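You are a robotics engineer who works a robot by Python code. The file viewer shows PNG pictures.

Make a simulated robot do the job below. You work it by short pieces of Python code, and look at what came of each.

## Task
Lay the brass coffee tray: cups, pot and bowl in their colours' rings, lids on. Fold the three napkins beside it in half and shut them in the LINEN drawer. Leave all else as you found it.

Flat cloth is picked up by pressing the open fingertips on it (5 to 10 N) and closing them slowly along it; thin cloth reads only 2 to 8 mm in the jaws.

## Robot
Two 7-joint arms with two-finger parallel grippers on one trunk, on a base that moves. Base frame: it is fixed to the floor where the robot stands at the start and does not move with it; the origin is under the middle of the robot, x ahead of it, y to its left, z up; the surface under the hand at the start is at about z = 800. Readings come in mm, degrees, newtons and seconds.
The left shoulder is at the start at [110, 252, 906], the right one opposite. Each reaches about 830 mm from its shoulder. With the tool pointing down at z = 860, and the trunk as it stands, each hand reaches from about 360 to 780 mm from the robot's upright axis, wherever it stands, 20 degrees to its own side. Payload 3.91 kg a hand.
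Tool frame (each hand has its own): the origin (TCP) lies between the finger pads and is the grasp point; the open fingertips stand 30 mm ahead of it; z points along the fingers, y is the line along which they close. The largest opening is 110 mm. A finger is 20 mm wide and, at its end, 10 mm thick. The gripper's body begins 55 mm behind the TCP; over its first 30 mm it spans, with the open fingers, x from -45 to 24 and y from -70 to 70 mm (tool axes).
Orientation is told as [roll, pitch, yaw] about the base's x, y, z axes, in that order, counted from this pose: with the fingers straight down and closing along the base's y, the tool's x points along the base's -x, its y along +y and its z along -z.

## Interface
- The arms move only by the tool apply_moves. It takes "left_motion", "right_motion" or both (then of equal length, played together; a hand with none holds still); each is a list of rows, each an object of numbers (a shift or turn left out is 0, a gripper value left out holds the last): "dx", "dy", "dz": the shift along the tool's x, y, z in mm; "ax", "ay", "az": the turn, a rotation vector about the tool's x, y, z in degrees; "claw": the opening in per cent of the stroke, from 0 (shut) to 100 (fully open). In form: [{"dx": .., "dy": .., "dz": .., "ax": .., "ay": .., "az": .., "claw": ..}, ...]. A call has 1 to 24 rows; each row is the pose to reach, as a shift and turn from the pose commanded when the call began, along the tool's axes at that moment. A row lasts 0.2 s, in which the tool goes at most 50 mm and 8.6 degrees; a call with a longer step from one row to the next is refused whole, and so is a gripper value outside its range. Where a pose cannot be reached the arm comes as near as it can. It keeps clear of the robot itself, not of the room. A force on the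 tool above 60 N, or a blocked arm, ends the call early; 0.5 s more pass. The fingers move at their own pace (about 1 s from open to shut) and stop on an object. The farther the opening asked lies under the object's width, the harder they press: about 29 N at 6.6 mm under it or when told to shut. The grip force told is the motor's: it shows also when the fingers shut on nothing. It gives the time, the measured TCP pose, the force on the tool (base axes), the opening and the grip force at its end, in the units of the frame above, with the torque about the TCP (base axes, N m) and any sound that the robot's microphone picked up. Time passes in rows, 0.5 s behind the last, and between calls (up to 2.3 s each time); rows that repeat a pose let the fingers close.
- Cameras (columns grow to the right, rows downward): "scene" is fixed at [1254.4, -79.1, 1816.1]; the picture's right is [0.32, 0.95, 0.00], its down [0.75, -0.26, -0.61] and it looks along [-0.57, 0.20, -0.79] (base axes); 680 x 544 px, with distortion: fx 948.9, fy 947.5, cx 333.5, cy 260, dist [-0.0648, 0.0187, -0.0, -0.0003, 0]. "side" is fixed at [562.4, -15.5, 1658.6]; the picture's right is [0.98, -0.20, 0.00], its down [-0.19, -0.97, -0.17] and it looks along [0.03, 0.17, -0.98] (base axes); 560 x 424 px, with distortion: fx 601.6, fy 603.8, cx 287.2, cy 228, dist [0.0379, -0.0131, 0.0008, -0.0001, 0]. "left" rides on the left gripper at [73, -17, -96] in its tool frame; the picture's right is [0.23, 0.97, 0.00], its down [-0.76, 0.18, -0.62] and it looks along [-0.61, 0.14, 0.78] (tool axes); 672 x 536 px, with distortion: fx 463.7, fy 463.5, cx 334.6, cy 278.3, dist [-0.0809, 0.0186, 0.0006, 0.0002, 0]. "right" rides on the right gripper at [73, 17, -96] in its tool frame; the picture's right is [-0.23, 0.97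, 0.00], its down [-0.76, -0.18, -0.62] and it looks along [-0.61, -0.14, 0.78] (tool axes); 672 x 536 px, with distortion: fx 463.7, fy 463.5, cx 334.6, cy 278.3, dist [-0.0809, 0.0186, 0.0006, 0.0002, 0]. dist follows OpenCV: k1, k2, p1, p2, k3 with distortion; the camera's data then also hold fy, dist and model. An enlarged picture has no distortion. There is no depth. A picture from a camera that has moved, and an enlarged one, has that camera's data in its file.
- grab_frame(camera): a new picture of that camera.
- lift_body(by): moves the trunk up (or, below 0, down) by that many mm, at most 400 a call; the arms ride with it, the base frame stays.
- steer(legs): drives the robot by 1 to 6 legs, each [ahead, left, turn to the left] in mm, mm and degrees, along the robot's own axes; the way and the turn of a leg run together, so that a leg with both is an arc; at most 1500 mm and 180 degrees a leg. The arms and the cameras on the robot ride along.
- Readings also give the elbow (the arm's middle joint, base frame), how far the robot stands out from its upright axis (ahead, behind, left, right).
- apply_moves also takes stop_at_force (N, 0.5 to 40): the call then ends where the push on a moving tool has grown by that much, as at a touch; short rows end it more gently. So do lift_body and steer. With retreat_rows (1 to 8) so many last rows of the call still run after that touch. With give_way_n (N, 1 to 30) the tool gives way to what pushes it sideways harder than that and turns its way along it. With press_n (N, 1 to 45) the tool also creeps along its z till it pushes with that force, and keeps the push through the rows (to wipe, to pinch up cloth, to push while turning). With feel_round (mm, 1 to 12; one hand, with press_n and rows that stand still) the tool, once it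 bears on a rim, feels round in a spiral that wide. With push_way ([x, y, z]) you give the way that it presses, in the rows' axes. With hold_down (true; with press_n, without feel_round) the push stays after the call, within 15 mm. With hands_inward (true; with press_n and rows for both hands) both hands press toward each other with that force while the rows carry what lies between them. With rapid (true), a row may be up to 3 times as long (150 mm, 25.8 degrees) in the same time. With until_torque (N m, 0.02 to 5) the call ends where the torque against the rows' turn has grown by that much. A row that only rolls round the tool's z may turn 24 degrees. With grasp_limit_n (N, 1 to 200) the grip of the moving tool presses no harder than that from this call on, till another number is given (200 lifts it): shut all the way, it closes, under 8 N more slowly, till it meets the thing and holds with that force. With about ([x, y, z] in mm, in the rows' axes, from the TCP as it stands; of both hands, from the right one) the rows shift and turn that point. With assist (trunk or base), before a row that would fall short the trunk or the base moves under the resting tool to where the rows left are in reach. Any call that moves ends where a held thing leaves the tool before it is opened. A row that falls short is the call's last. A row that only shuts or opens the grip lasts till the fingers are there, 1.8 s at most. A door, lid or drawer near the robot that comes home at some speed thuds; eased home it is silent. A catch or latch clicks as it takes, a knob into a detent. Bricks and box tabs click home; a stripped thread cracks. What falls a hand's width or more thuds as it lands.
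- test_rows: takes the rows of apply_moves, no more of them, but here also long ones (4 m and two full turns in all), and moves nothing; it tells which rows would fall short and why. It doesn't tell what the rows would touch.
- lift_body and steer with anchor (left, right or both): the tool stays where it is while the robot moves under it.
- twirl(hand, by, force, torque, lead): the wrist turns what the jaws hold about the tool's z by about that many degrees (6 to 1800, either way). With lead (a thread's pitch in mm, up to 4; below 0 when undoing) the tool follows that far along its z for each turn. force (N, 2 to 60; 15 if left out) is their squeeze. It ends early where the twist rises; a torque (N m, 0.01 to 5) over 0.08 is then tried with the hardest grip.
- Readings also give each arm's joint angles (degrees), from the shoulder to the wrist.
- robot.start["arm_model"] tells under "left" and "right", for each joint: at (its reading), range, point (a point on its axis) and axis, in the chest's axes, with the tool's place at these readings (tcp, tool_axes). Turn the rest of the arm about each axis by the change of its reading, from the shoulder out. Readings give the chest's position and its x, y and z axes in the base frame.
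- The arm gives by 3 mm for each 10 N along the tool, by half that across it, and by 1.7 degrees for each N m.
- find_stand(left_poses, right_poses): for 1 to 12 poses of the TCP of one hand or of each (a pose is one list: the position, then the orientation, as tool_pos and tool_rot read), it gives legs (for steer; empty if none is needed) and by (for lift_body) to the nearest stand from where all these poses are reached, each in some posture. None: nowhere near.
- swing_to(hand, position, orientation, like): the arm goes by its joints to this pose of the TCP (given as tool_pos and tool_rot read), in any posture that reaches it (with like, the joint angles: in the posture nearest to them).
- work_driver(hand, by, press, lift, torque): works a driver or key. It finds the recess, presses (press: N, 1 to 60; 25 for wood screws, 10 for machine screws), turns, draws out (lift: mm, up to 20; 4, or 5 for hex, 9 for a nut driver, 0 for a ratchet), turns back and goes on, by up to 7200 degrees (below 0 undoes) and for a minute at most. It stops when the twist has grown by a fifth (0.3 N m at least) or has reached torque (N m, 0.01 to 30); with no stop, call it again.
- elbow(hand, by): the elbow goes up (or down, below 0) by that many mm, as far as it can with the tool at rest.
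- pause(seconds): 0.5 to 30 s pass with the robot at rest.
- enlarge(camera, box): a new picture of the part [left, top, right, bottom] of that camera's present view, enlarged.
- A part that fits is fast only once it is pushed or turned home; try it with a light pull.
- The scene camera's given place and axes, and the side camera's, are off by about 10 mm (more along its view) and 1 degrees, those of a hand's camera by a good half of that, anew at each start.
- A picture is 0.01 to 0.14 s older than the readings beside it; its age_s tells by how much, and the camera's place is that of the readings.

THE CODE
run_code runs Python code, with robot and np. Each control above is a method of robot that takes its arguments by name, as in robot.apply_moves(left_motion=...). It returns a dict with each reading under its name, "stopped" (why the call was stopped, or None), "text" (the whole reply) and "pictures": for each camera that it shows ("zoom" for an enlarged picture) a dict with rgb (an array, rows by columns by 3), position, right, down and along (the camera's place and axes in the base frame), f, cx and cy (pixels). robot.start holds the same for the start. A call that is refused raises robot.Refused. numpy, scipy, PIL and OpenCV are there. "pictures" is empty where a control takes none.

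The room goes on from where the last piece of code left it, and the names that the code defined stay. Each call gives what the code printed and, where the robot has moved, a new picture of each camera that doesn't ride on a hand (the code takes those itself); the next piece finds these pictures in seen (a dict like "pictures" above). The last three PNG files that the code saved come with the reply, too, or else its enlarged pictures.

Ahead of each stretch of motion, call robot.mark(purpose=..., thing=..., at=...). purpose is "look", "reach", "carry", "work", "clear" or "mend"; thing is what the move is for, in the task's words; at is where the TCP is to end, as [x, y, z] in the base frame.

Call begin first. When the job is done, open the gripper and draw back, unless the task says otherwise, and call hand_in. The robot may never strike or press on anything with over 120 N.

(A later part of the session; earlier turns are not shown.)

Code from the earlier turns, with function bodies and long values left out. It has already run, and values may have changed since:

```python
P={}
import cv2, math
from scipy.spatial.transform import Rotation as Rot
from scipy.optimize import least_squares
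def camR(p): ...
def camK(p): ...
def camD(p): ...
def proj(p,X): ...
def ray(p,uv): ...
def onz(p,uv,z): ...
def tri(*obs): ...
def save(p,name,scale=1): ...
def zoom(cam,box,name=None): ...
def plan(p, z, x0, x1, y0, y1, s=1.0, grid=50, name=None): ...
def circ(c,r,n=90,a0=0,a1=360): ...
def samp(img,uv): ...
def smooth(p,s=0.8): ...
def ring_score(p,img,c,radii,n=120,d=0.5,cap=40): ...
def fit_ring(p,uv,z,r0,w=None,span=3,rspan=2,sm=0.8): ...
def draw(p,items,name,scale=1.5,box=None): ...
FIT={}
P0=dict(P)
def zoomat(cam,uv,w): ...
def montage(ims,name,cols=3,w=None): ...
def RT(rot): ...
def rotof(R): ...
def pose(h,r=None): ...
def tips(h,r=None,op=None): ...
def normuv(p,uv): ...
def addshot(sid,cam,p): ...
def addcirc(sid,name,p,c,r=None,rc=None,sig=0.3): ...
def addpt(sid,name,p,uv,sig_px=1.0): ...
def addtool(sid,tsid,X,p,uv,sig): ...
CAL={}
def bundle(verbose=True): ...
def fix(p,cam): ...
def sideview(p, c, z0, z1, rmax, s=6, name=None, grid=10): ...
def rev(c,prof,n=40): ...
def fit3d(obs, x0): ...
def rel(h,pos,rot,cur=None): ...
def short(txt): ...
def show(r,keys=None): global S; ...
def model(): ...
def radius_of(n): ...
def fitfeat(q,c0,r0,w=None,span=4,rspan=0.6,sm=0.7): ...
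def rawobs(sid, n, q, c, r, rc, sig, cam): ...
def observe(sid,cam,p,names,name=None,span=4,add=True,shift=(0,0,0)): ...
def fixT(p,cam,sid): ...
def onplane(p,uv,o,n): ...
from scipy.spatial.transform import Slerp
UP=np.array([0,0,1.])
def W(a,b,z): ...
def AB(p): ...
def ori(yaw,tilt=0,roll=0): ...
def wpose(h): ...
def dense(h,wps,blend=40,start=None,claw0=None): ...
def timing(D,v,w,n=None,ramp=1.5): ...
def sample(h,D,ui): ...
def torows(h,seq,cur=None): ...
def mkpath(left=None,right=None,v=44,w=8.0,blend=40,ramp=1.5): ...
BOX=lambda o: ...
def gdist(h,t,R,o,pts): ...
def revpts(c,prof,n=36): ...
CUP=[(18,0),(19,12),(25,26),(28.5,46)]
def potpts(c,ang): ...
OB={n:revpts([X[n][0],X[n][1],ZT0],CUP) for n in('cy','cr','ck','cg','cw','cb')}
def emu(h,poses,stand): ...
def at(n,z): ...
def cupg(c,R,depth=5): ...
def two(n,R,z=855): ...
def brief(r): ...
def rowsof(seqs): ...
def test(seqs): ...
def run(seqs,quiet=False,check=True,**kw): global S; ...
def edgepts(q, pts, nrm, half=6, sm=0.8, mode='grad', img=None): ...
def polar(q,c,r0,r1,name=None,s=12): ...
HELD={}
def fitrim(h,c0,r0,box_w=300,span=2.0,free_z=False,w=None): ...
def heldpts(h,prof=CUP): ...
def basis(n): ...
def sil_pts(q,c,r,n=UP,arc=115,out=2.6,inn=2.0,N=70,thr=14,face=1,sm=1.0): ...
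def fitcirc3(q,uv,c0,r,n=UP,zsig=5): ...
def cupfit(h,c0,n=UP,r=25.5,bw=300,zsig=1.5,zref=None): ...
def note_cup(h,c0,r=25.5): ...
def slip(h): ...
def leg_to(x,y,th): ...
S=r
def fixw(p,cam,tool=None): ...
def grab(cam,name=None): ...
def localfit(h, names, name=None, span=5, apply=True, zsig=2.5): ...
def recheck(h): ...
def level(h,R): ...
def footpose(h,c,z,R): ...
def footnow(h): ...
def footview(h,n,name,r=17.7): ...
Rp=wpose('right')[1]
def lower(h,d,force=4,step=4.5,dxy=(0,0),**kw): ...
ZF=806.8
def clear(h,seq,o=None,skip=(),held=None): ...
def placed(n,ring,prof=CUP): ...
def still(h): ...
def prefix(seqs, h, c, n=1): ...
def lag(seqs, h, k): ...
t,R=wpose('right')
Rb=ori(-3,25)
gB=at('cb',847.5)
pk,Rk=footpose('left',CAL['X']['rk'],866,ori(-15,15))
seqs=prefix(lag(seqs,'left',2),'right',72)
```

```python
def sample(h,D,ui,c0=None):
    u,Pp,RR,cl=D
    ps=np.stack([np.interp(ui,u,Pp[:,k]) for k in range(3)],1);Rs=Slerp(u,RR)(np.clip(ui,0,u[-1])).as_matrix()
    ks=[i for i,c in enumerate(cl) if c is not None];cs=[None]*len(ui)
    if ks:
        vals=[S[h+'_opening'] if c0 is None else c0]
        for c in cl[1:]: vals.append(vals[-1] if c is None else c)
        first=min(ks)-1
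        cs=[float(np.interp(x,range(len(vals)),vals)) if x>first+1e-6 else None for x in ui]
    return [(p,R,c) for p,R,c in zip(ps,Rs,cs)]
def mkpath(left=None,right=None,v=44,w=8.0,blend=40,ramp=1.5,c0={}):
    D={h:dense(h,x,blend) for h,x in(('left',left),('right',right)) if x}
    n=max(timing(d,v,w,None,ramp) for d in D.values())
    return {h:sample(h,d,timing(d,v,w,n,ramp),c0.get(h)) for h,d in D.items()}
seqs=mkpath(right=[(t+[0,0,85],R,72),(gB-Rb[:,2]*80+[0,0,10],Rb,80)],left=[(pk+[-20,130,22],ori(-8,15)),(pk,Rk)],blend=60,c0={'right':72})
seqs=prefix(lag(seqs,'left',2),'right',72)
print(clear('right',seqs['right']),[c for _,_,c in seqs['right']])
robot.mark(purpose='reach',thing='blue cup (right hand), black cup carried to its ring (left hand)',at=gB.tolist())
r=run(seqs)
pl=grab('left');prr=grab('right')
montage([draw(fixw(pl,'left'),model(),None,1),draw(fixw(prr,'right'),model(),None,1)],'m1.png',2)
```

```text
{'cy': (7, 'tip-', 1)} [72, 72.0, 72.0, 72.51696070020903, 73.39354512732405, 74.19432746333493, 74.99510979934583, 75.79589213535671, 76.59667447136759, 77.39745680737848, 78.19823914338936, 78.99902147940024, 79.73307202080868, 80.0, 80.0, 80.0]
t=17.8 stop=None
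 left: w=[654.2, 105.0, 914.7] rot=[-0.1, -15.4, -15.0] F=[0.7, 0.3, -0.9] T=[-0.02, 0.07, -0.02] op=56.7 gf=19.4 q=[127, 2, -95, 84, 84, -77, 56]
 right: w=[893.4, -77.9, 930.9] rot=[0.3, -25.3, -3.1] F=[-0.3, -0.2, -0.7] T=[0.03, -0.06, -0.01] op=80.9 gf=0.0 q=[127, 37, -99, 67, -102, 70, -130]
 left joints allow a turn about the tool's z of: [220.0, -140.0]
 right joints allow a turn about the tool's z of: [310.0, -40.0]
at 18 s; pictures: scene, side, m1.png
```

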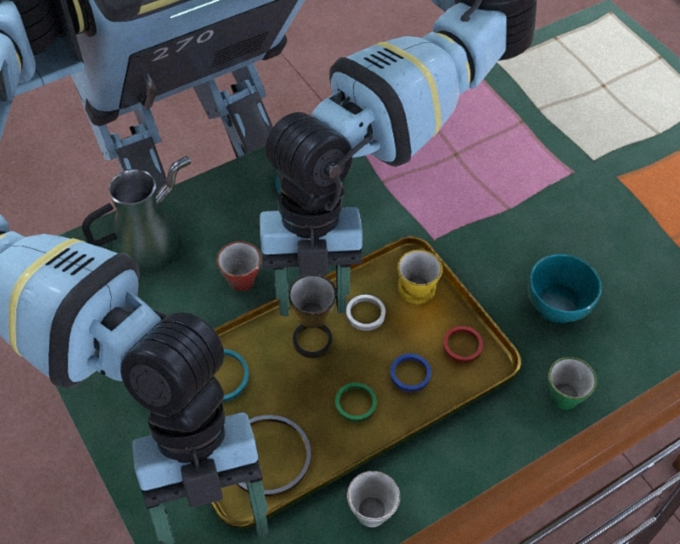

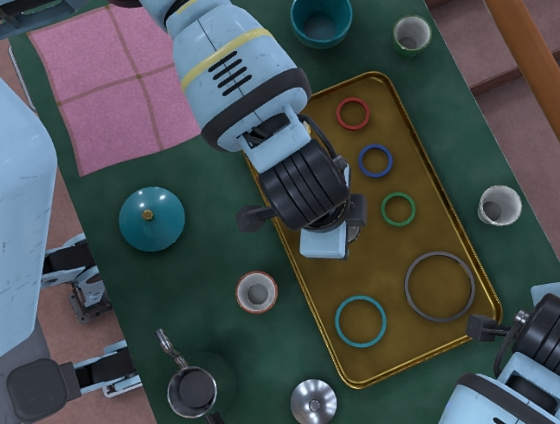

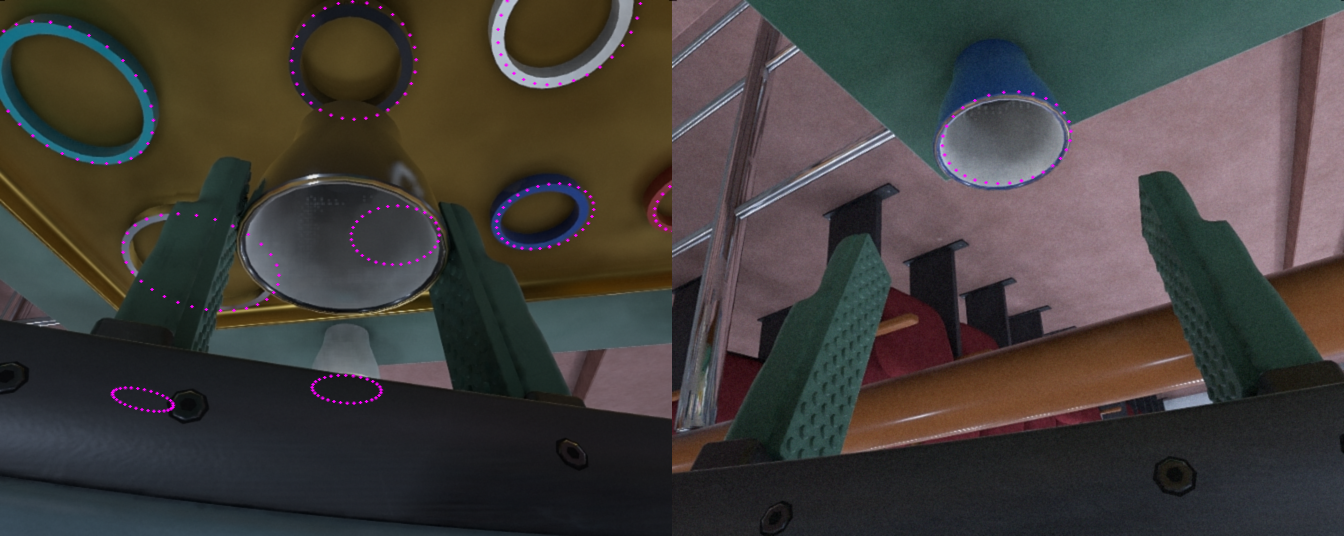

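```python
localfit('left',['rk','rt','rb'],'m1.png');im0=recheck('left')
def findcup(h,n,r=25.5,zsig=6):
    c0=at(n,847.5);c,e,im=cupfit(h,c0,r=r,bw=220,zsig=zsig);print(h,n,'seen at',np.round(c-c0,1).tolist(),round(e,2));return c,im
cB,im=findcup('right','cb');montage([im0,im],'m2.png',2)
```

```text
left local shift [-1.64, 1.12, 1.07] res [-0.0, 0.0, 0.1, -0.2, 0.5, -0.0, 0.3, -0.6, 0.3, 0.4]
 OFF left [-0.9, 0.0, -2.2]
left held shift in tool [0.14, -0.08, -0.13] rim [ 0.8 -0.5  4.4]
right cb seen at [3.2, -2.6, -0.1] 0.1
at 18 s; pictures: m1.png, m2.png
```

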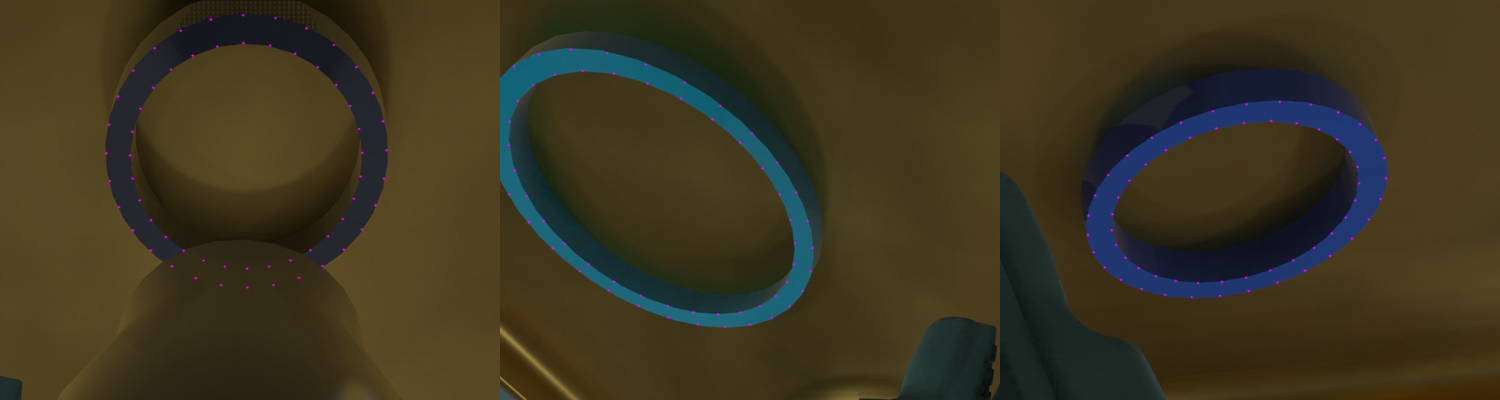

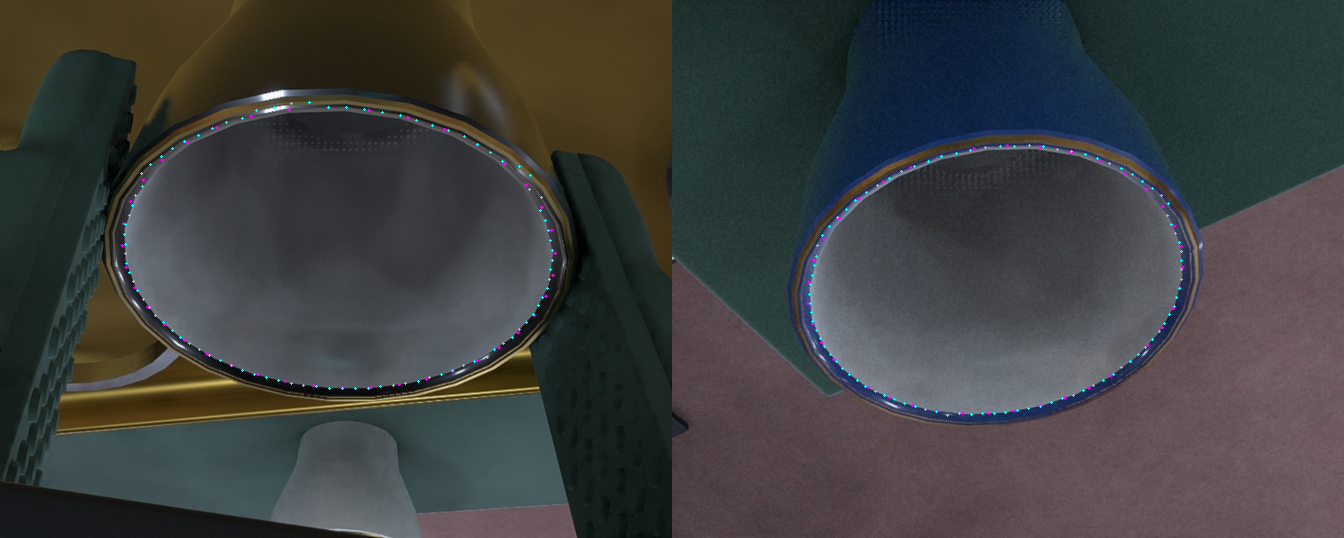

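```python
def closing(seqs,h,c=0):
    out={}
    for k,s in seqs.items(): out[k]=s+[(s[-1][0],s[-1][1],c if k==h else None)]
    return out
seqs=mkpath(left=[footpose('left',CAL['X']['rk'],817.5,wpose('left')[1])],right=[(cupg(cB,Rb),Rb)],v=32)
print(clear('right',seqs['right'],skip=['cb']),clear('left',seqs['left'],held=heldpts('left')))
robot.mark(purpose='carry',thing='black cup (left hand), grip of the blue cup (right hand)',at=at('rk',855).tolist())
r=run(closing(seqs,'right'),grasp_limit_n=20)
grab('left');grab('right')
im=footview('left','rk',None);a=note_cup('right',cB);montage([cv2.resize(im,(672,538)),a[0],a[1]],'m1.png',3,500)
f,_=footnow('left');d=(CAL['X']['rk']-f)[:2]
if np.linalg.norm(d)<1.5:
    r=lower('left',f[2]-802.5,dxy=d*0.7);print(footnow('left'))
```

```text
{'rail': (25, 'body', 4)} {}
t=20.4 stop=None
 left: w=[653.4, 104.3, 867.2] rot=[0.7, -15.5, -15.1] F=[0.2, -0.1, -0.9] T=[0.05, 0.01, 0.01] op=56.7 gf=19.6 q=[124, 0, -99, 83, 81, -73, 58]
 right: w=[929.0, -80.2, 851.3] rot=[-0.2, -25.1, -2.9] F=[-0.5, -0.6, -0.3] T=[0.05, -0.06, -0.01] op=56.4 gf=18.6 q=[118, 30, -99, 50, -102, 61, -138]
 left joints allow a turn about the tool's z of: [230.0, -150.0]
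 right joints allow a turn about the tool's z of: [310.0, -30.0]
foot-ring [-0.2, 0.0, 4.1] lean 0.48
right rim [928.5 -80.2 846.7] 0.2 in tool [ 2.4 -0.   4. ]
t=21.8 stop=stopped in row 4 (left hand): the force on the tool changed by as much as was asked; the commanded pose now lies on the row's line, as far along as the tool got
 left: w=[653.8, 104.9, 856.8] rot=[0.6, -15.5, -15.1] F=[0.4, 0.0, 0.0] T=[0.02, 0.08, -0.01] op=56.7 gf=19.5 q=[123, 0, -100, 83, 80, -72, 58]
 right: w=[928.9, -80.1, 851.3] rot=[-0.2, -25.1, -2.9] F=[-0.8, -0.4, -0.4] T=[0.04, -0.07, -0.01] op=56.4 gf=18.3 q=[118, 30, -99, 50, -102, 61, -138]
 left joints allow a turn about the tool's z of: [230.0, -150.0]
(array([654.2, 104.7, 807.3]), 0.38545212538260226)
at 22 s; pictures: scene, side, m1.png
```

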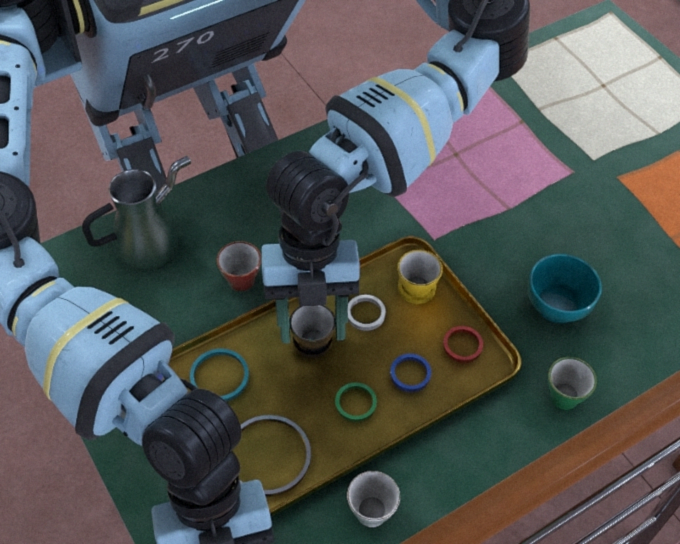

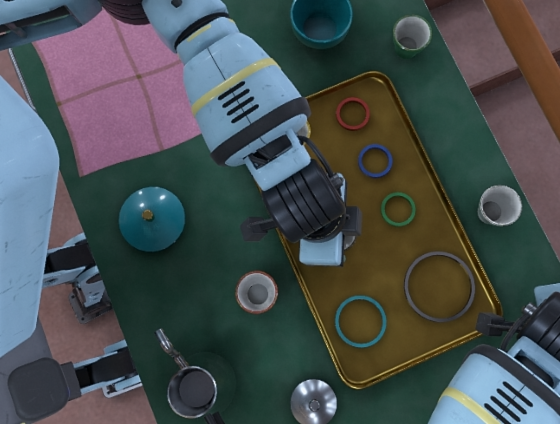

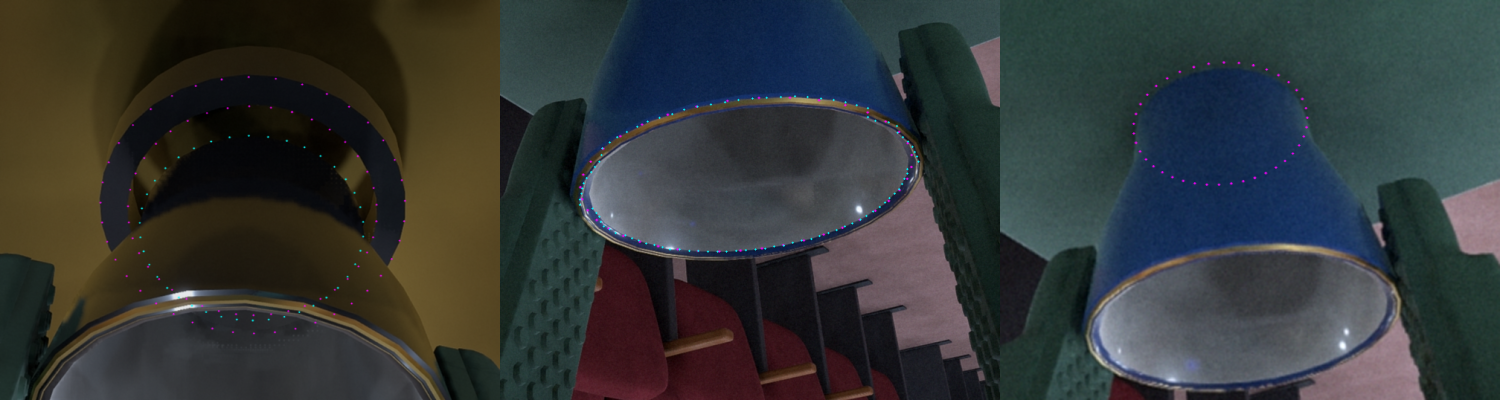

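```python
def arcfit(q,c0,r,n=UP,arc=65,face=-1,hws=(4,2,1.2),sm=1.3,free=False,mask=None):
    img=smooth(q,sm);u,v,n=basis(n);c=np.array(c0,float);H,Wd=img.shape[:2]
    w=c-q['position'];a0=math.atan2(w@v,w@u)+(0 if face>0 else math.pi)
    a=a0+np.radians(np.linspace(-arc,arc,60));D=np.cos(a)[:,None]*u+np.sin(a)[:,None]*v
    for k,hw in enumerate(hws):
        rs=np.arange(r-hw,r+hw,0.05)
        U=proj(q,(c+rs[None,:,None]*D[:,None,:]).reshape(-1,3)).reshape(len(a),len(rs),2);I=samp(img,U)
        g=np.linalg.norm(I[:,:-8]-I[:,8:],axis=2);j=g.argmax(1);uv=U[np.arange(len(a)),j+4]
        ok=(g.max(1)>3)&(uv[:,0]>2)&(uv[:,0]<Wd-2)&(uv[:,1]>2)&(uv[:,1]<H-2);uv=uv[ok];d=ray(q,uv)
        def f(x):
            cc=c+x[0]*u+x[1]*v;t=((cc-q['position'])@n)/(d@n);p=q['position']+d*t[:,None]
            return (np.linalg.norm(p-cc,axis=1)-r-(x[2] if free else 0))/(0.25 if k else 0.7)
        s=least_squares(f,np.zeros(3 if free else 2),loss='cauchy');c=c+s.x[0]*u+s.x[1]*v
        if free: r+=s.x[2]
    im=draw(q,[circ(c,r,40)],None,1)
    for p in uv: cv2.circle(im,(int(round(p[0])),int(round(p[1]))),1,(0,255,255),-1)
    return c,r,float(np.median(np.abs(s.fun))*0.25),im
def footfit(h,c0,r=17.65,bw=200,**kw):
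    q=fixw(P[h],h);q=fixw(zoomat(h,proj(q,c0)[0],bw),h);return arcfit(q,c0,r,**kw)
def note_foot(h,c0,r=17.65,**kw):
    f0=np.array([c0[0],c0[1],c0[2]-45]);c,_,e,im=footfit(h,f0,r,**kw);t,R=wpose(h)
    HELD[h]['foot']=R.T@(c-t);print(h,'foot',c,'vs plan',np.round(c-f0,1).tolist(),round(e,2));return im
im=note_foot('right',cB);save(im,'m1.png')
```

```text
right foot [929.3 -80.2 802.4] vs plan [-2.1, 0.3, 0.0] 0.1
at 22 s; pictures: m1.png
```

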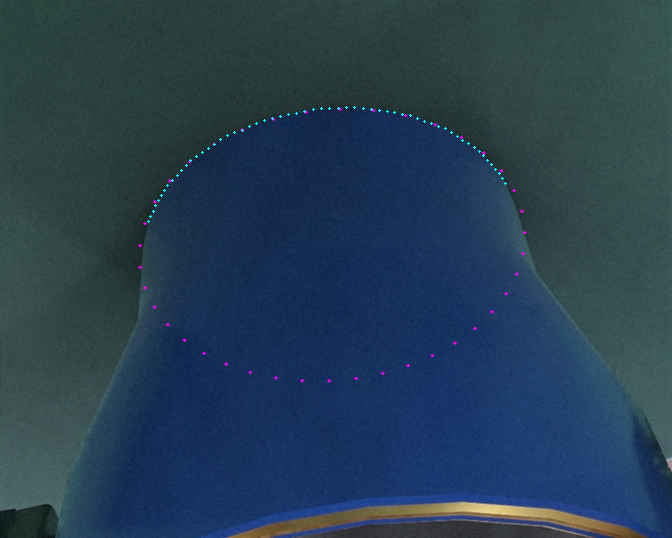

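```python
def cupfit(h,c0,n=UP,r=25.5,bw=300,zsig=1.5,arc=180,hws=(3,1.5,0.9)):
    q=fixw(P[h],h);q=fixw(zoomat(h,proj(q,c0)[0],bw),h);c=np.array(c0,float);img=smooth(q,1.2);u,v,n=basis(n)
    w=c-q['position'];a0=math.atan2(w@v,w@u)
    if arc==180 and abs(w@n)/np.linalg.norm(w)<0.58: arc=125
    a=a0+np.radians(np.linspace(-arc,arc,90));D=np.cos(a)[:,None]*u+np.sin(a)[:,None]*v;H,Wd=img.shape[:2]
    for k,hw in enumerate(hws):
        rs=np.arange(r-hw,r+hw,0.05)
        U=proj(q,(c+rs[None,:,None]*D[:,None,:]).reshape(-1,3)).reshape(len(a),len(rs),2);I=samp(img,U).min(2)
        g=I[:,:-8]-I[:,8:];j=g.argmax(1);uv=U[np.arange(len(a)),j+4]
        ok=(g.max(1)>8)&(uv[:,0]>2)&(uv[:,0]<Wd-2)&(uv[:,1]>2)&(uv[:,1]<H-2);uv=uv[ok];d=ray(q,uv)
        def f(x):
            t=((x-q['position'])@n)/(d@n);p=q['position']+d*t[:,None]
            return np.r_[(np.linalg.norm(p-x,axis=1)-r)/(0.3 if k else 0.8),(x-c0)@n/zsig*4]
        s=least_squares(f,c,loss='cauchy');c=s.x
    im=draw(q,[circ(c,r,40)],None,1)
    for p in uv: cv2.circle(im,(int(round(p[0])),int(round(p[1]))),1,(0,255,255),-1)
    return c,float(np.median(np.abs(s.fun))*0.3),im
for arc in(110,125):
    c,e,im=cupfit('right',cB-[1.5,0,0],zsig=10,arc=arc);print(arc,c,e)
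save(im,'m1.png')
t,R=wpose('left');c0=t+R@HELD['left']['rim']
for arc in(110,125,180):
    c,e,im=cupfit('left',c0,zsig=10,arc=arc);print('left',arc,c-c0,e)
print(footfit('right',np.array([929.3,-80.2,802.4]),free=True,arc=80)[:3])
```

```text
110 [930.5 -81.2 847.6] 0.1665419033332647
125 [926.7 -79.5 849.3] 0.18611972978694524
left 110 [ 1.6  0.  -0.8] 0.05545681096655031
left 125 [ 1.3  0.  -0.7] 0.098529185320686
left 180 [-0.   0.2  0.1] 0.18604817027460643
(array([928.7, -80.1, 802.4]), np.float64(17.07776502236099), 0.04378551499813017)
at 22 s; pictures: m1.png
```

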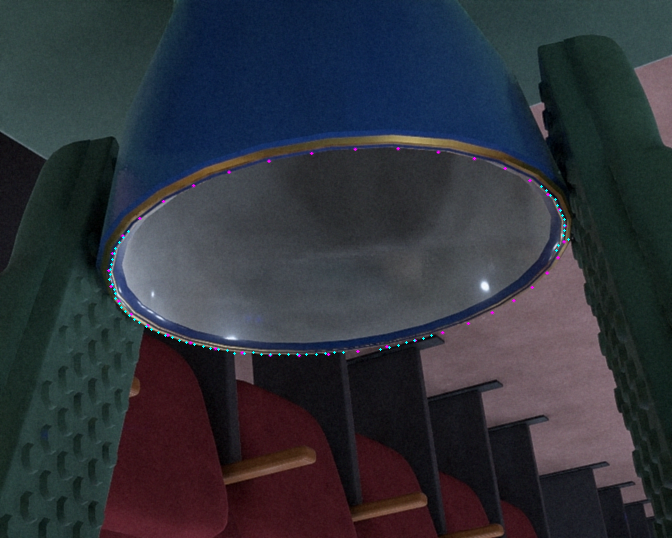

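```python
ims=[]
for n in('cy','cw','cr'):
    q=fix(FIT['scene',n][0],'scene');c,r_,e,im=arcfit(q,at(n,802.5),17.6,arc=80,hws=(2,1.2,1),sm=1.0,free=True);print(n,c-at(n,802.5),r_,e)
    c,r_,e,im2=arcfit(q,at(n,847.5),28.3,arc=110,face=1,hws=(1.2,0.8,0.6),sm=1.0,free=True);print(' rim',c-at(n,847.5),r_,e);ims.append(im[130:480,170:510])
q=fixw(P['right'],'right');q=fixw(zoomat('right',proj(q,cB-[1.5,0,0])[0],300),'right')
for uv,rr in(([(122,272),(556,228)],25.5),([(102,268),(571,224)],28.4)):
    d=ray(q,uv);ang=math.acos(d[0]@d[1]);m=d.sum(0);m/=np.linalg.norm(m);print(rr,q['position']+m*rr/math.tan(ang/2))
montage(ims,'m1.png',3)
```

```text
cy [0.1 0.6 0. ] 17.70729761441022 0.041354743326151355
 rim [-0.9  0.5  0. ] 28.69764179598643 0.04760405296784656
cw [0.9 0.3 0. ] 17.715219437399075 0.04811444319789793
 rim [0.3 0.6 0. ] 28.652532409201083 0.037837280987888626
cr [0.5 0.  0. ] 17.77277098634742 0.04825760272666019
 rim [-0.4  0.3  0. ] 28.690555443504383 0.05322975986024789
25.5 [928.9 -79.6 845.5]
28.4 [931.9 -80.5 843.3]
at 22 s; pictures: m1.png
```

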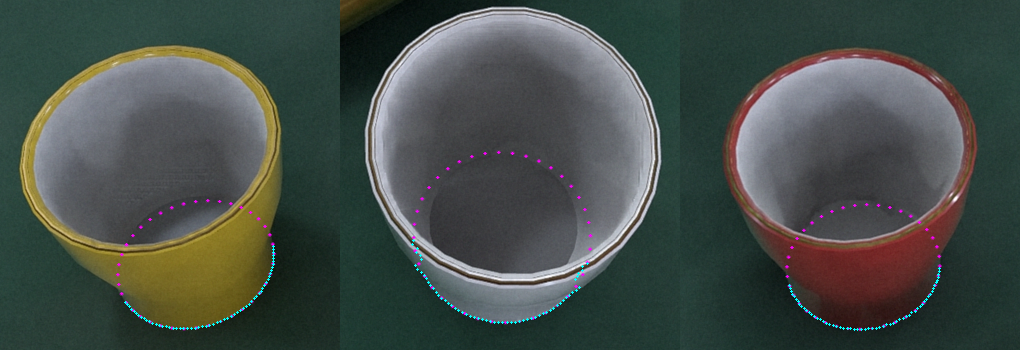

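```python
t,R=wpose('right');HELD['right']['foot']=R.T@(np.array([931.8,-80.7,799.9])-t);print(HELD['right']['foot'])
placed('ck','rk');del OB['cb']
tl,Rl=wpose('left');Rg=ori(8,25);gG=at('cg',847.5)
pb,Rpb=footpose('right',CAL['X']['rb'],862,ori(25,25))
seqs=mkpath(left=[(tl-Rl[:,2]*40+[0,0,50],Rl,72),(gG-Rg[:,2]*80+[0,0,10],Rg,80)],right=[(t+[-15,0,75],R),(pb+[45,-90,12],ori(16,25)),(pb,Rpb)],blend=60,c0={'left':72})
seqs=prefix(lag(seqs,'right',2),'left',72)
print(len(seqs['left']),clear('left',seqs['left']),clear('right',seqs['right'],held=heldpts('right')));print(test(seqs))
print([round(float(np.linalg.norm(a[0]-b[0]))) for a,b in zip(seqs['left'],seqs['right'])])
def handgap(seqs):
    out=[]
    for (pl_,Rl_,_),(pr_,Rr_,_) in zip(seqs['left'],seqs['right']):
        pts=np.array([[x,y,z] for bx,by,bz,_ in BOX(80)+[((60,112),(-8,42),(-140,-84),'')] for x in np.linspace(*bx,3) for y in np.linspace(*by,4) for z in np.linspace(*bz,4)])
        out.append(round(gdist('left',pl_,Rl_,80,pts@Rr_.T+pr_)[0]))
    return out
print(handgap(seqs))
```

```text
[19.2 -0.3 47.8]
14 {'ck': (7, 'tip-', 1)} {'rail': (26, 'body', 0)}
every row is in reach
[332, 333, 341, 348, 343, 318, 292, 270, 253, 243, 236, 214, 185, 175]
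[122, 123, 133, 141, 134, 127, 118, 109, 104, 96, 87, 58, 28, 17]
at 22 s; pictures: scene, side
```

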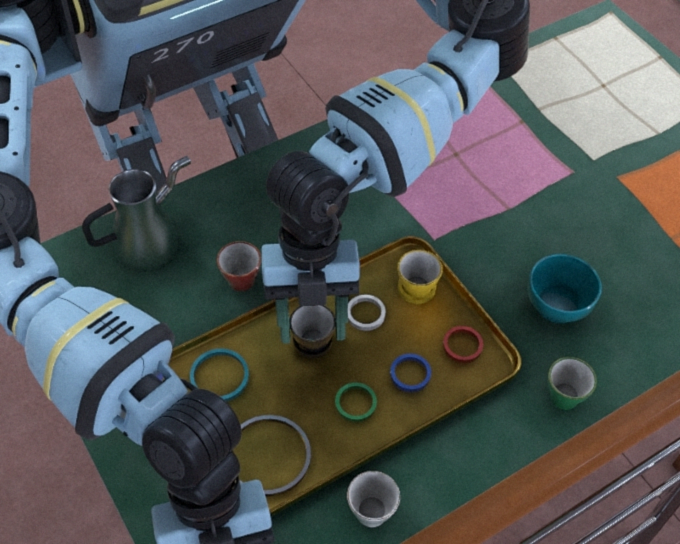

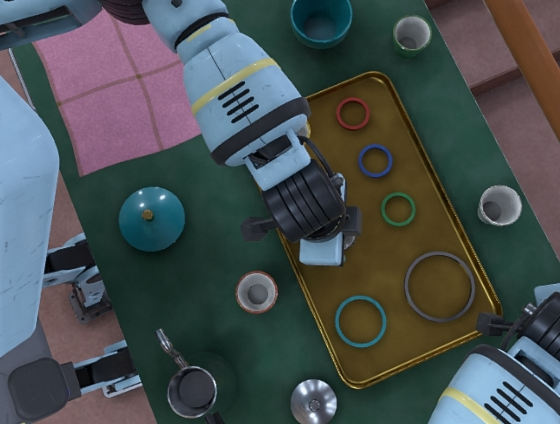

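```python
Rg=ori(-16,25);pb,Rpb=footpose('right',CAL['X']['rb'],862,ori(30,25))
seqs=mkpath(left=[(tl-Rl[:,2]*40+[0,0,50],Rl,72),(gG-Rg[:,2]*80+[0,0,10],Rg,80)],right=[(t+[-15,0,75],R),(pb+[45,-90,12],ori(18,25)),(pb,Rpb)],blend=60,c0={'left':72})
seqs=prefix(lag(seqs,'right',2),'left',72)
print(clear('left',seqs['left']),clear('right',seqs['right'],held=heldpts('right')),handgap(seqs),clear('left',[(cupg(gG,Rg),Rg,80)],skip=['cg']))
assert min(handgap(seqs))>35
robot.mark(purpose='carry',thing='blue cup (right hand), reach for the green cup (left hand)',at=at('rb',855).tolist())
r=run(seqs);grab('left');grab('right')
montage([draw(fixw(P['left'],'left'),model(),None,1),draw(fixw(P['right'],'right'),model(),None,1)],'m1.png',2)
```

```text
{'ck': (7, 'tip-', 1)} {'rail': (26, 'body', 0)} [122, 123, 134, 143, 140, 135, 129, 122, 117, 109, 103, 87, 62, 53] {'bowl': (29, 'cam', 0), 'rail': (15, 'body', 0)}
t=25.3 stop=None
 left: w=[792.7, 381.1, 929.6] rot=[-0.1, -24.9, -16.1] F=[0.3, -0.2, -0.3] T=[0.04, 0.02, 0.01] op=79.8 gf=0.0 q=[123, 23, -91, 62, 87, -66, 11]
 right: w=[734.8, 202.2, 913.6] rot=[-0.3, -25.1, 30.2] F=[-0.1, -0.5, -0.3] T=[0.05, 0.02, 0.01] op=56.4 gf=18.4 q=[125, 15, -97, 83, -106, 70, -125]
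 left joints allow a turn about the tool's z of: [180.0, -160.0]
 right joints allow a turn about the tool's z of: [330.0, -50.0]
at 25 s; pictures: scene, side, m1.png
```

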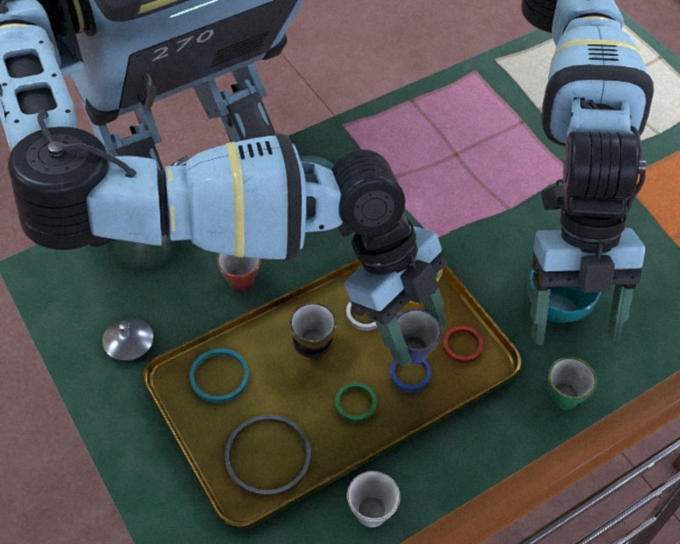

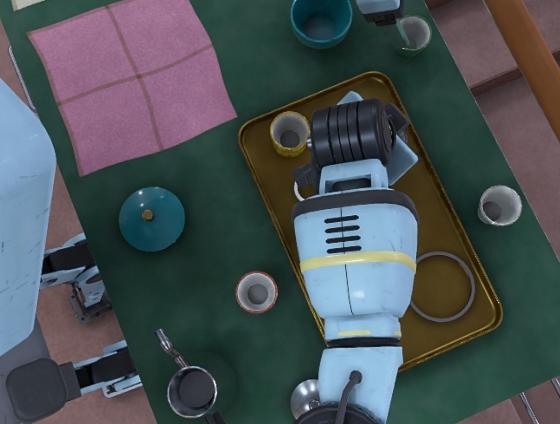

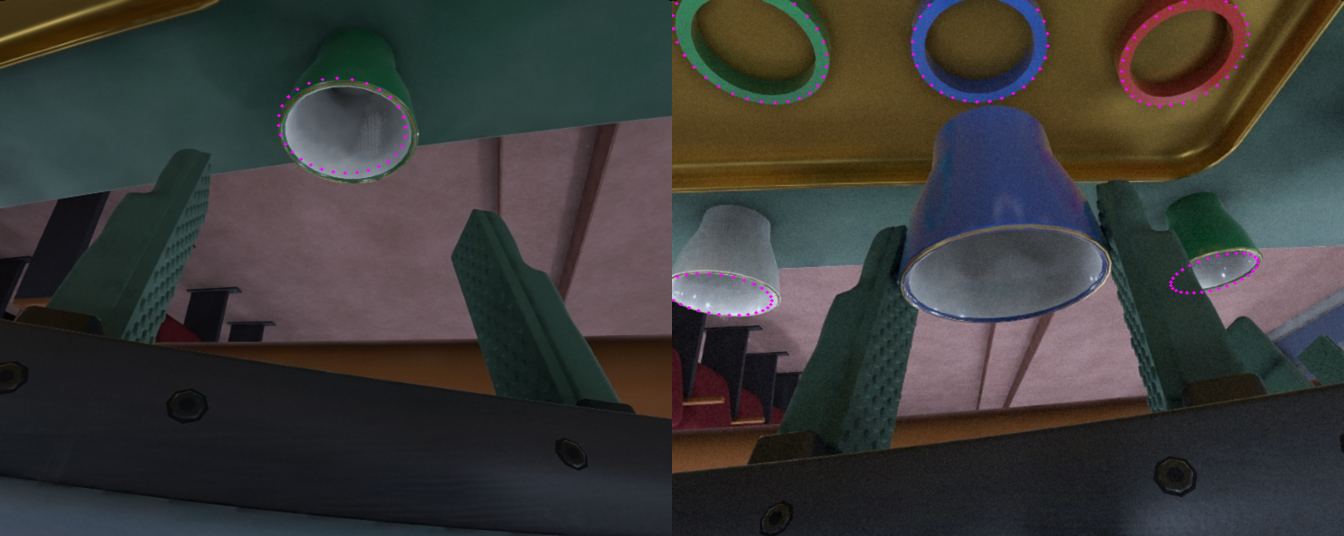

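```python
localfit('right',['rb','rg','rr'],'m1.png')
t,R=wpose('right');f=t+R@HELD['right']['foot'];c,r_,e,im0=footfit('right',f,free=True,arc=80);print('foot now',c-f,r_,e)
cG,im=findcup('left','cg',r=25.8)
cf,r_,e,im2=footfit('left',cG-[0,0,45],free=True,arc=80,bw=150);print('green foot',cf-at('cg',802.5),r_,e)
montage([im0,im,im2],'m2.png',3,500)
rays=[(fix(P0['side'],'side'),(486,4)),(fix(P0['side'],'side'),(540,108)),(fix(P0['side'],'side'),(524,4)),(fix(P0['side'],'side'),(556,60)),(fix(P0['scene'],'scene'),(420,533)),(fix(P0['scene'],'scene'),(670,380)),(fix(P0['scene'],'scene'),(520,538)),(fix(P0['scene'],'scene'),(670,428)),(fixw(P['left'],'left'),(600,336)),(fixw(P['left'],'left'),(320,343)),(fixw(P['right'],'right'),(300,413)),(fixw(prr,'right'),(400,322)),(fixw(prr,'right'),(400,412))]
def rr(x):
    out=[]
    for p,uv in rays:
        d=AB(ray(p,uv)[0]);o=AB(p['position']);d2=d[[0,2]]/np.linalg.norm(d[[0,2]]);w=x[:2]-o[[0,2]]
        out.append(abs(w[0]*d2[1]-w[1]*d2[0])-x[2])
    return out
s=least_squares(rr,[976,948,22],loss='soft_l1');print('rail a,z,r',s.x,np.round(s.fun,1))
```

```text
right local shift [-1.37, -0.24, 1.25] res [0.0, 0.1, 0.2, 0.7, 0.3, 0.5, -0.9, -0.7, -0.4, 0.5]
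 OFF right [-2.0, -2.1, 5.0]
foot now [-0.4 -0.1  0. ] 17.504668008990066 0.033651604522404524
left cg seen at [1.8, 2.6, 2.6] 0.13
green foot [1.3 2.7 2.6] 17.54959759211579 0.04580340160140928
rail a,z,r [988.9 918.8  20.5] [ 0.3  2.5 -1.7 -0.5  1.4 -0.9 12.3  2.1 -3.  -3.8 -1.9  4.8 -0.1]
at 25 s; pictures: m1.png, m2.png
```

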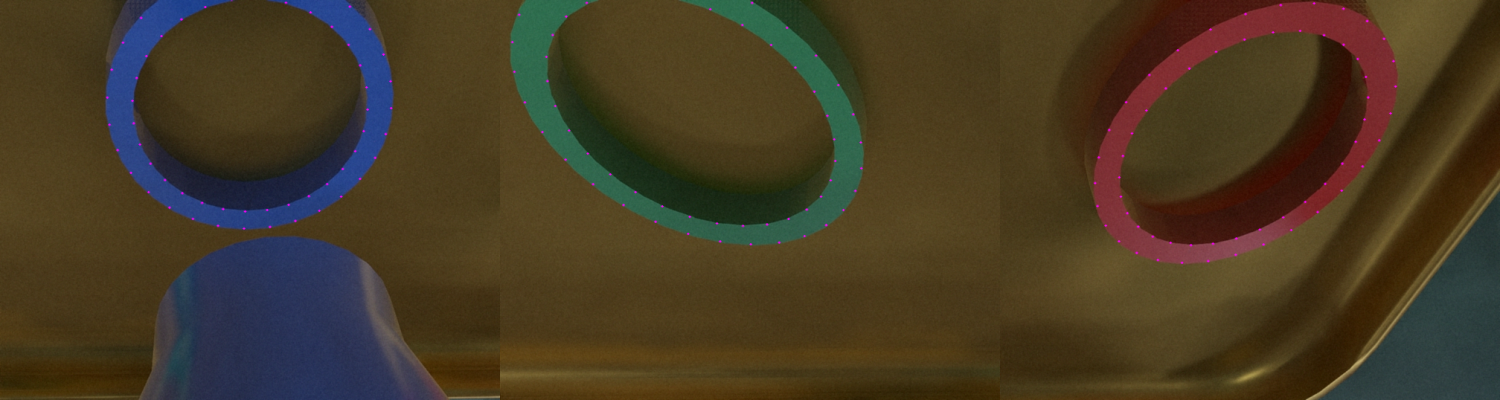

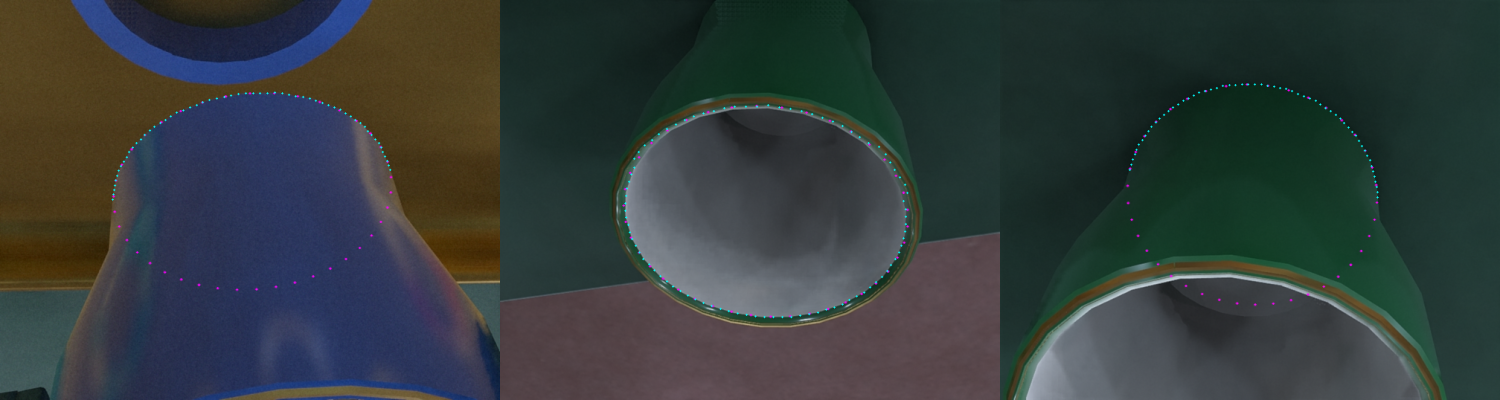

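```python
OB['rail']=np.array([W(989+25*math.cos(a),b,919+25*math.sin(a)) for a in np.linspace(0,6.28,12) for b in range(-500,900,8)])
def note_cup(h,c0,r=25.8):
    t,R=wpose(h);f0=np.array(c0)-[0,0,45]
    c,r_,e,im=footfit(h,f0,free=True,arc=80);o=fixw(P[h],h)['position']
    k=17.58/r_;k=1+np.clip(k-1,-0.025,0.025)*0.75;c2=o+(c-o)*k
    HELD[h]=dict(foot=R.T@(c2-t),up=R.T@UP,ref=P[h]['rgb'].copy(),rim=R.T@(c2+[0,0,45]-t),r=r,rf=r_*k)
    print(h,'foot r',round(r_,2),'err',round(e,2),'vs plan',np.round(c2-f0,1).tolist(),'rim in tool',HELD[h]['rim'])
    return im
def refoot(h,apply=True):
    H=HELD[h];t,R=wpose(h);f=t+R@H['foot'];c,r_,e,im=footfit(h,f,H.get('rf',17.55),n=R@H['up'],arc=75,hws=(2.5,1.5,1))
    d=R.T@(c-f);print(h,'foot shift in tool',np.round(d,2).tolist(),round(e,2))
    if apply: H['foot']=H['foot']+d
    return im
def seat(h,ring,zend=802.5,tol=1.5):
    f,_=footnow(h);d=(CAL['X'][ring]-f)[:2]
    assert np.linalg.norm(d)<tol,d
    r=lower(h,f[2]-zend,dxy=d*0.7,quiet=True);f,l=footnow(h);print(h,'stop:',r['stopped'] is not None,'foot',f-[*CAL['X'][ring][:2],0],'F',r[h+'_force']);return r
seqs=mkpath(right=[footpose('right',CAL['X']['rb'],817.5,wpose('right')[1])],left=[(cupg(cG,Rg),Rg)],v=32)
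print(clear('left',seqs['left'],skip=['cg']),clear('right',seqs['right'],held=heldpts('right')),handgap(seqs))
r=run(closing(seqs,'left'),grasp_limit_n=20)
grab('left');grab('right')
im=footview('right','rb',None);a=note_cup('left',cG);montage([cv2.resize(im,(672,538)),a],'m1.png',2)
```

```text
{'bowl': (32, 'cam', 4), 'rail': (28, 'body', 4)} {} [54, 55, 57, 60, 62]
t=28.4 stop=None
 left: w=[825.2, 374.1, 854.9] rot=[-0.2, -25.0, -15.6] F=[0.5, -0.7, -0.2] T=[0.07, 0.02, 0.01] op=56.7 gf=16.8 q=[115, 14, -89, 45, 86, -61, 3]
 right: w=[734.6, 202.7, 868.7] rot=[-0.3, -25.1, 30.2] F=[-0.3, -0.3, -0.1] T=[0.02, 0.01, 0.01] op=56.4 gf=18.2 q=[121, 14, -99, 82, -109, 66, -124]
 left joints allow a turn about the tool's z of: [170.0, -170.0]
 right joints allow a turn about the tool's z of: [330.0, -50.0]
foot-ring [-0.0, 0.4, 3.6] lean 0.09
left foot r 17.35 err 0.05 vs plan [-0.0, -1.3, -1.1] rim in tool [ 0.5 -0.7  6.2]
at 28 s; pictures: scene, side, m1.png
```

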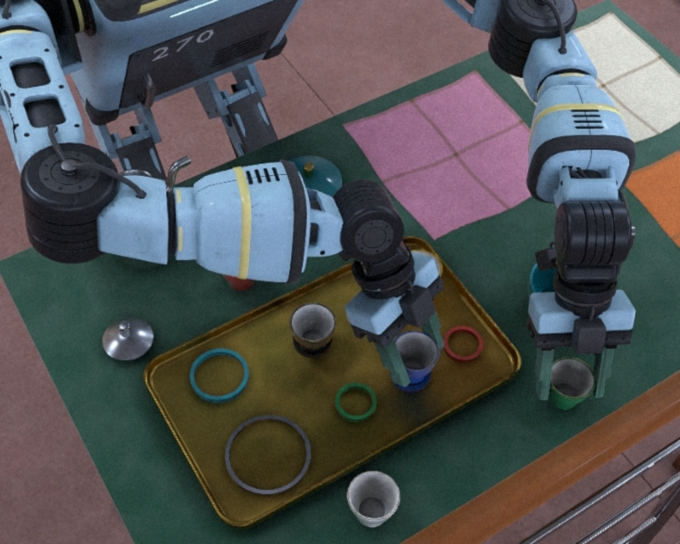

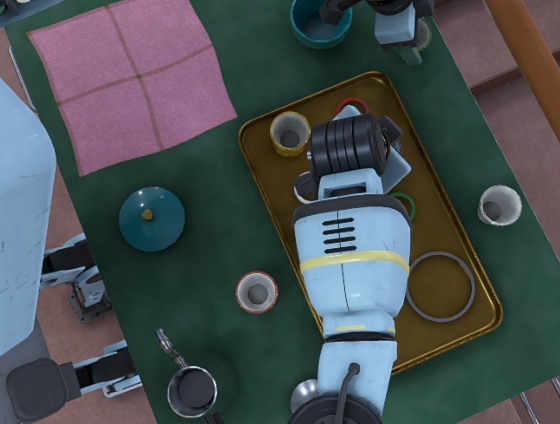

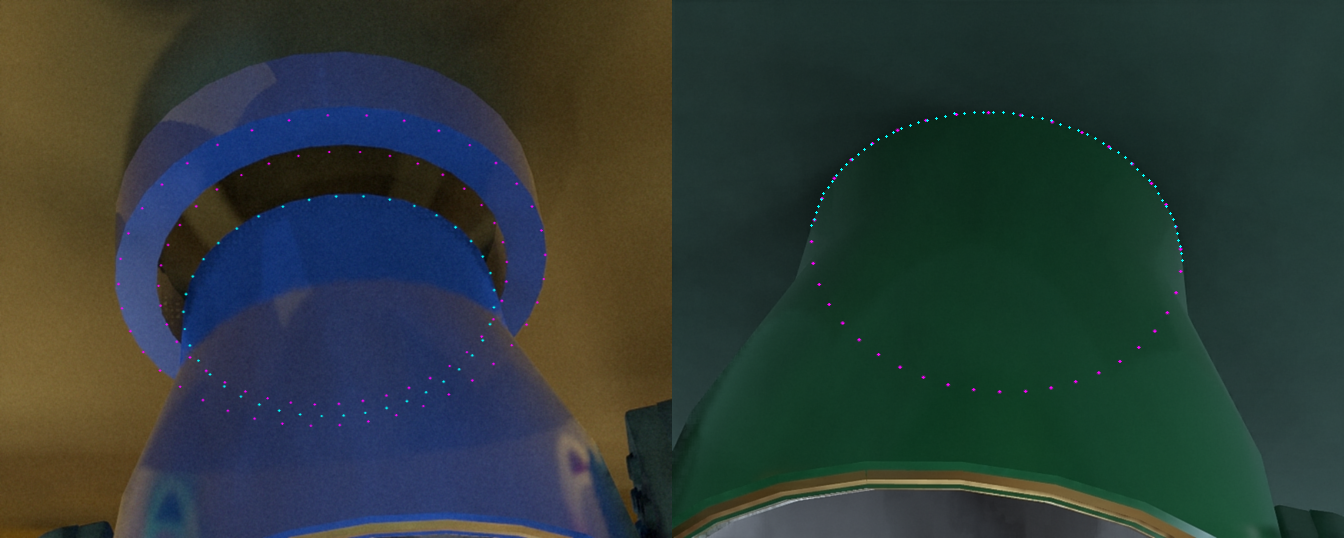

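```python
f,_=footnow('right')
r=lower('right',f[2]-802.5,dxy=(-0.7,-0.7));print(footnow('right'))
```

```text
t=29.8 stop=stopped in row 4 (right hand): the force on the tool changed by as much as was asked; the commanded pose now lies on the row's line, as far along as the tool got
 left: w=[825.1, 374.0, 854.9] rot=[-0.2, -25.0, -15.6] F=[0.5, -0.6, 0.0] T=[0.08, 0.09, 0.02] op=56.7 gf=17.3 q=[115, 14, -89, 45, 86, -61, 3]
 right: w=[733.7, 201.6, 857.9] rot=[-0.3, -25.1, 30.2] F=[-0.4, -0.5, 0.6] T=[0.02, 0.01, 0.01] op=56.4 gf=18.4 q=[120, 14, -100, 82, -110, 65, -123]
 right joints allow a turn about the tool's z of: [330.0, -50.0]
(array([736.5, 202.6, 806.5]), 0.0905568778142881)
at 30 s; pictures: scene, side
```

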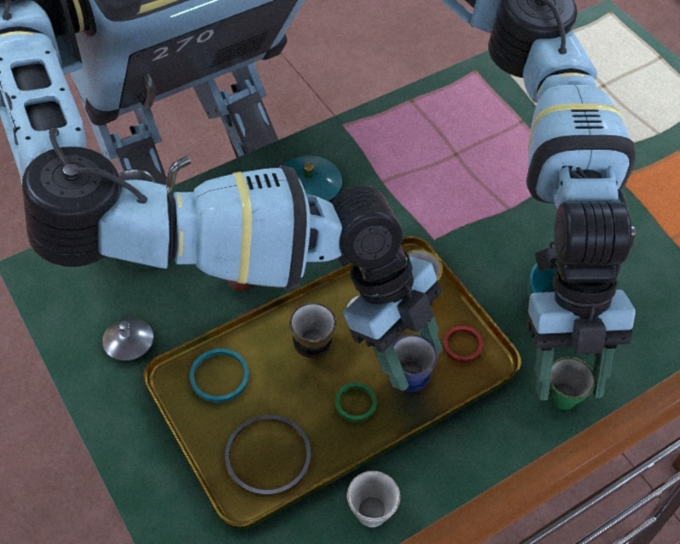

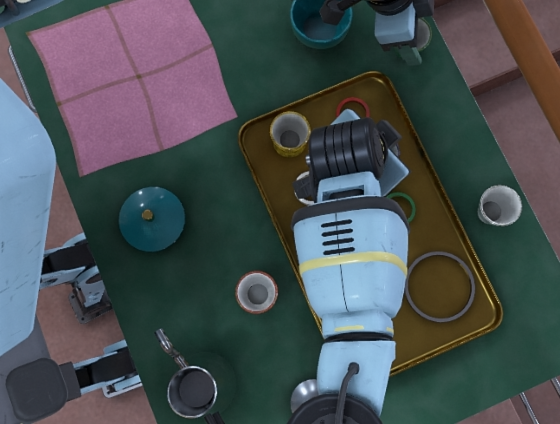

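```python
placed('cb','rb')
t,R=wpose('right');Rw=ori(14,25);gW=at('cw',847.5)
seqs=mkpath(right=[(t-R[:,2]*30+[0,0,55],R,72),(gW-Rw[:,2]*75+[0,0,10],Rw,80)],blend=50,c0={'right':72})
seqs=prefix(seqs,'right',72)
print(len(seqs['right']),clear('right',seqs['right']))
for yaw in(13,20,28,36):
    Rr=ori(yaw,25);print(yaw,clear('right',[(cupg(at('rw',852),Rr),Rr,68)]))
robot.mark(purpose='reach',thing='white cup',at=gW.tolist())
r=run(seqs);grab('right')
def findfoot(h,n,z=802.5,r=17.58,bw=150,arc=80):
    f0=at(n,z);c,r_,e,im=footfit(h,f0,r,bw=bw,free=True,arc=arc,hws=(5,2,1.2));o=fixw(P[h],h)['position']
    k=1+np.clip(r/r_-1,-0.02,0.02)*0.6;c2=o+(c-o)*k
    print(h,n,'foot r',round(r_,2),'err',round(e,2),'flat',np.round(c-f0,1).tolist(),'scaled',np.round(c2-f0,1).tolist());return c2,im
fW,im=findfoot('right','cw');save(im,'m1.png')
```

```text
8 {'ck': (36, 'cam', 0), 'cb': (7, 'tip-', 0)}
13 {'cy': (1, 'fin+', 0), 'ck': (1, 'fin-', 0)}
20 {'cy': (2, 'fin+', 0), 'ck': (0, 'fin-', 0)}
28 {'cy': (3, 'fin+', 0), 'ck': (0, 'fin-', 0)}
36 {'cy': (5, 'fin+', 0), 'ck': (1, 'fin-', 0)}
t=32.1 stop=None
 left: w=[825.2, 374.2, 854.9] rot=[-0.2, -25.0, -15.6] F=[0.5, -0.2, -0.1] T=[0.07, 0.05, 0.0] op=56.7 gf=17.1 q=[115, 14, -89, 45, 86, -61, 3]
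 right: w=[856.0, 89.1, 924.9] rot=[0.0, -24.9, 14.2] F=[-0.5, -0.3, -0.2] T=[0.03, -0.05, 0.0] op=79.3 gf=0.1 q=[124, 21, -95, 65, -103, 70, -134]
 right joints allow a turn about the tool's z of: [310.0, -30.0]
right cw foot r 17.59 err 0.03 flat [-0.1, -1.5, 0.0] scaled [-0.2, -1.5, 0.1]
at 32 s; pictures: scene, side, m1.png
```

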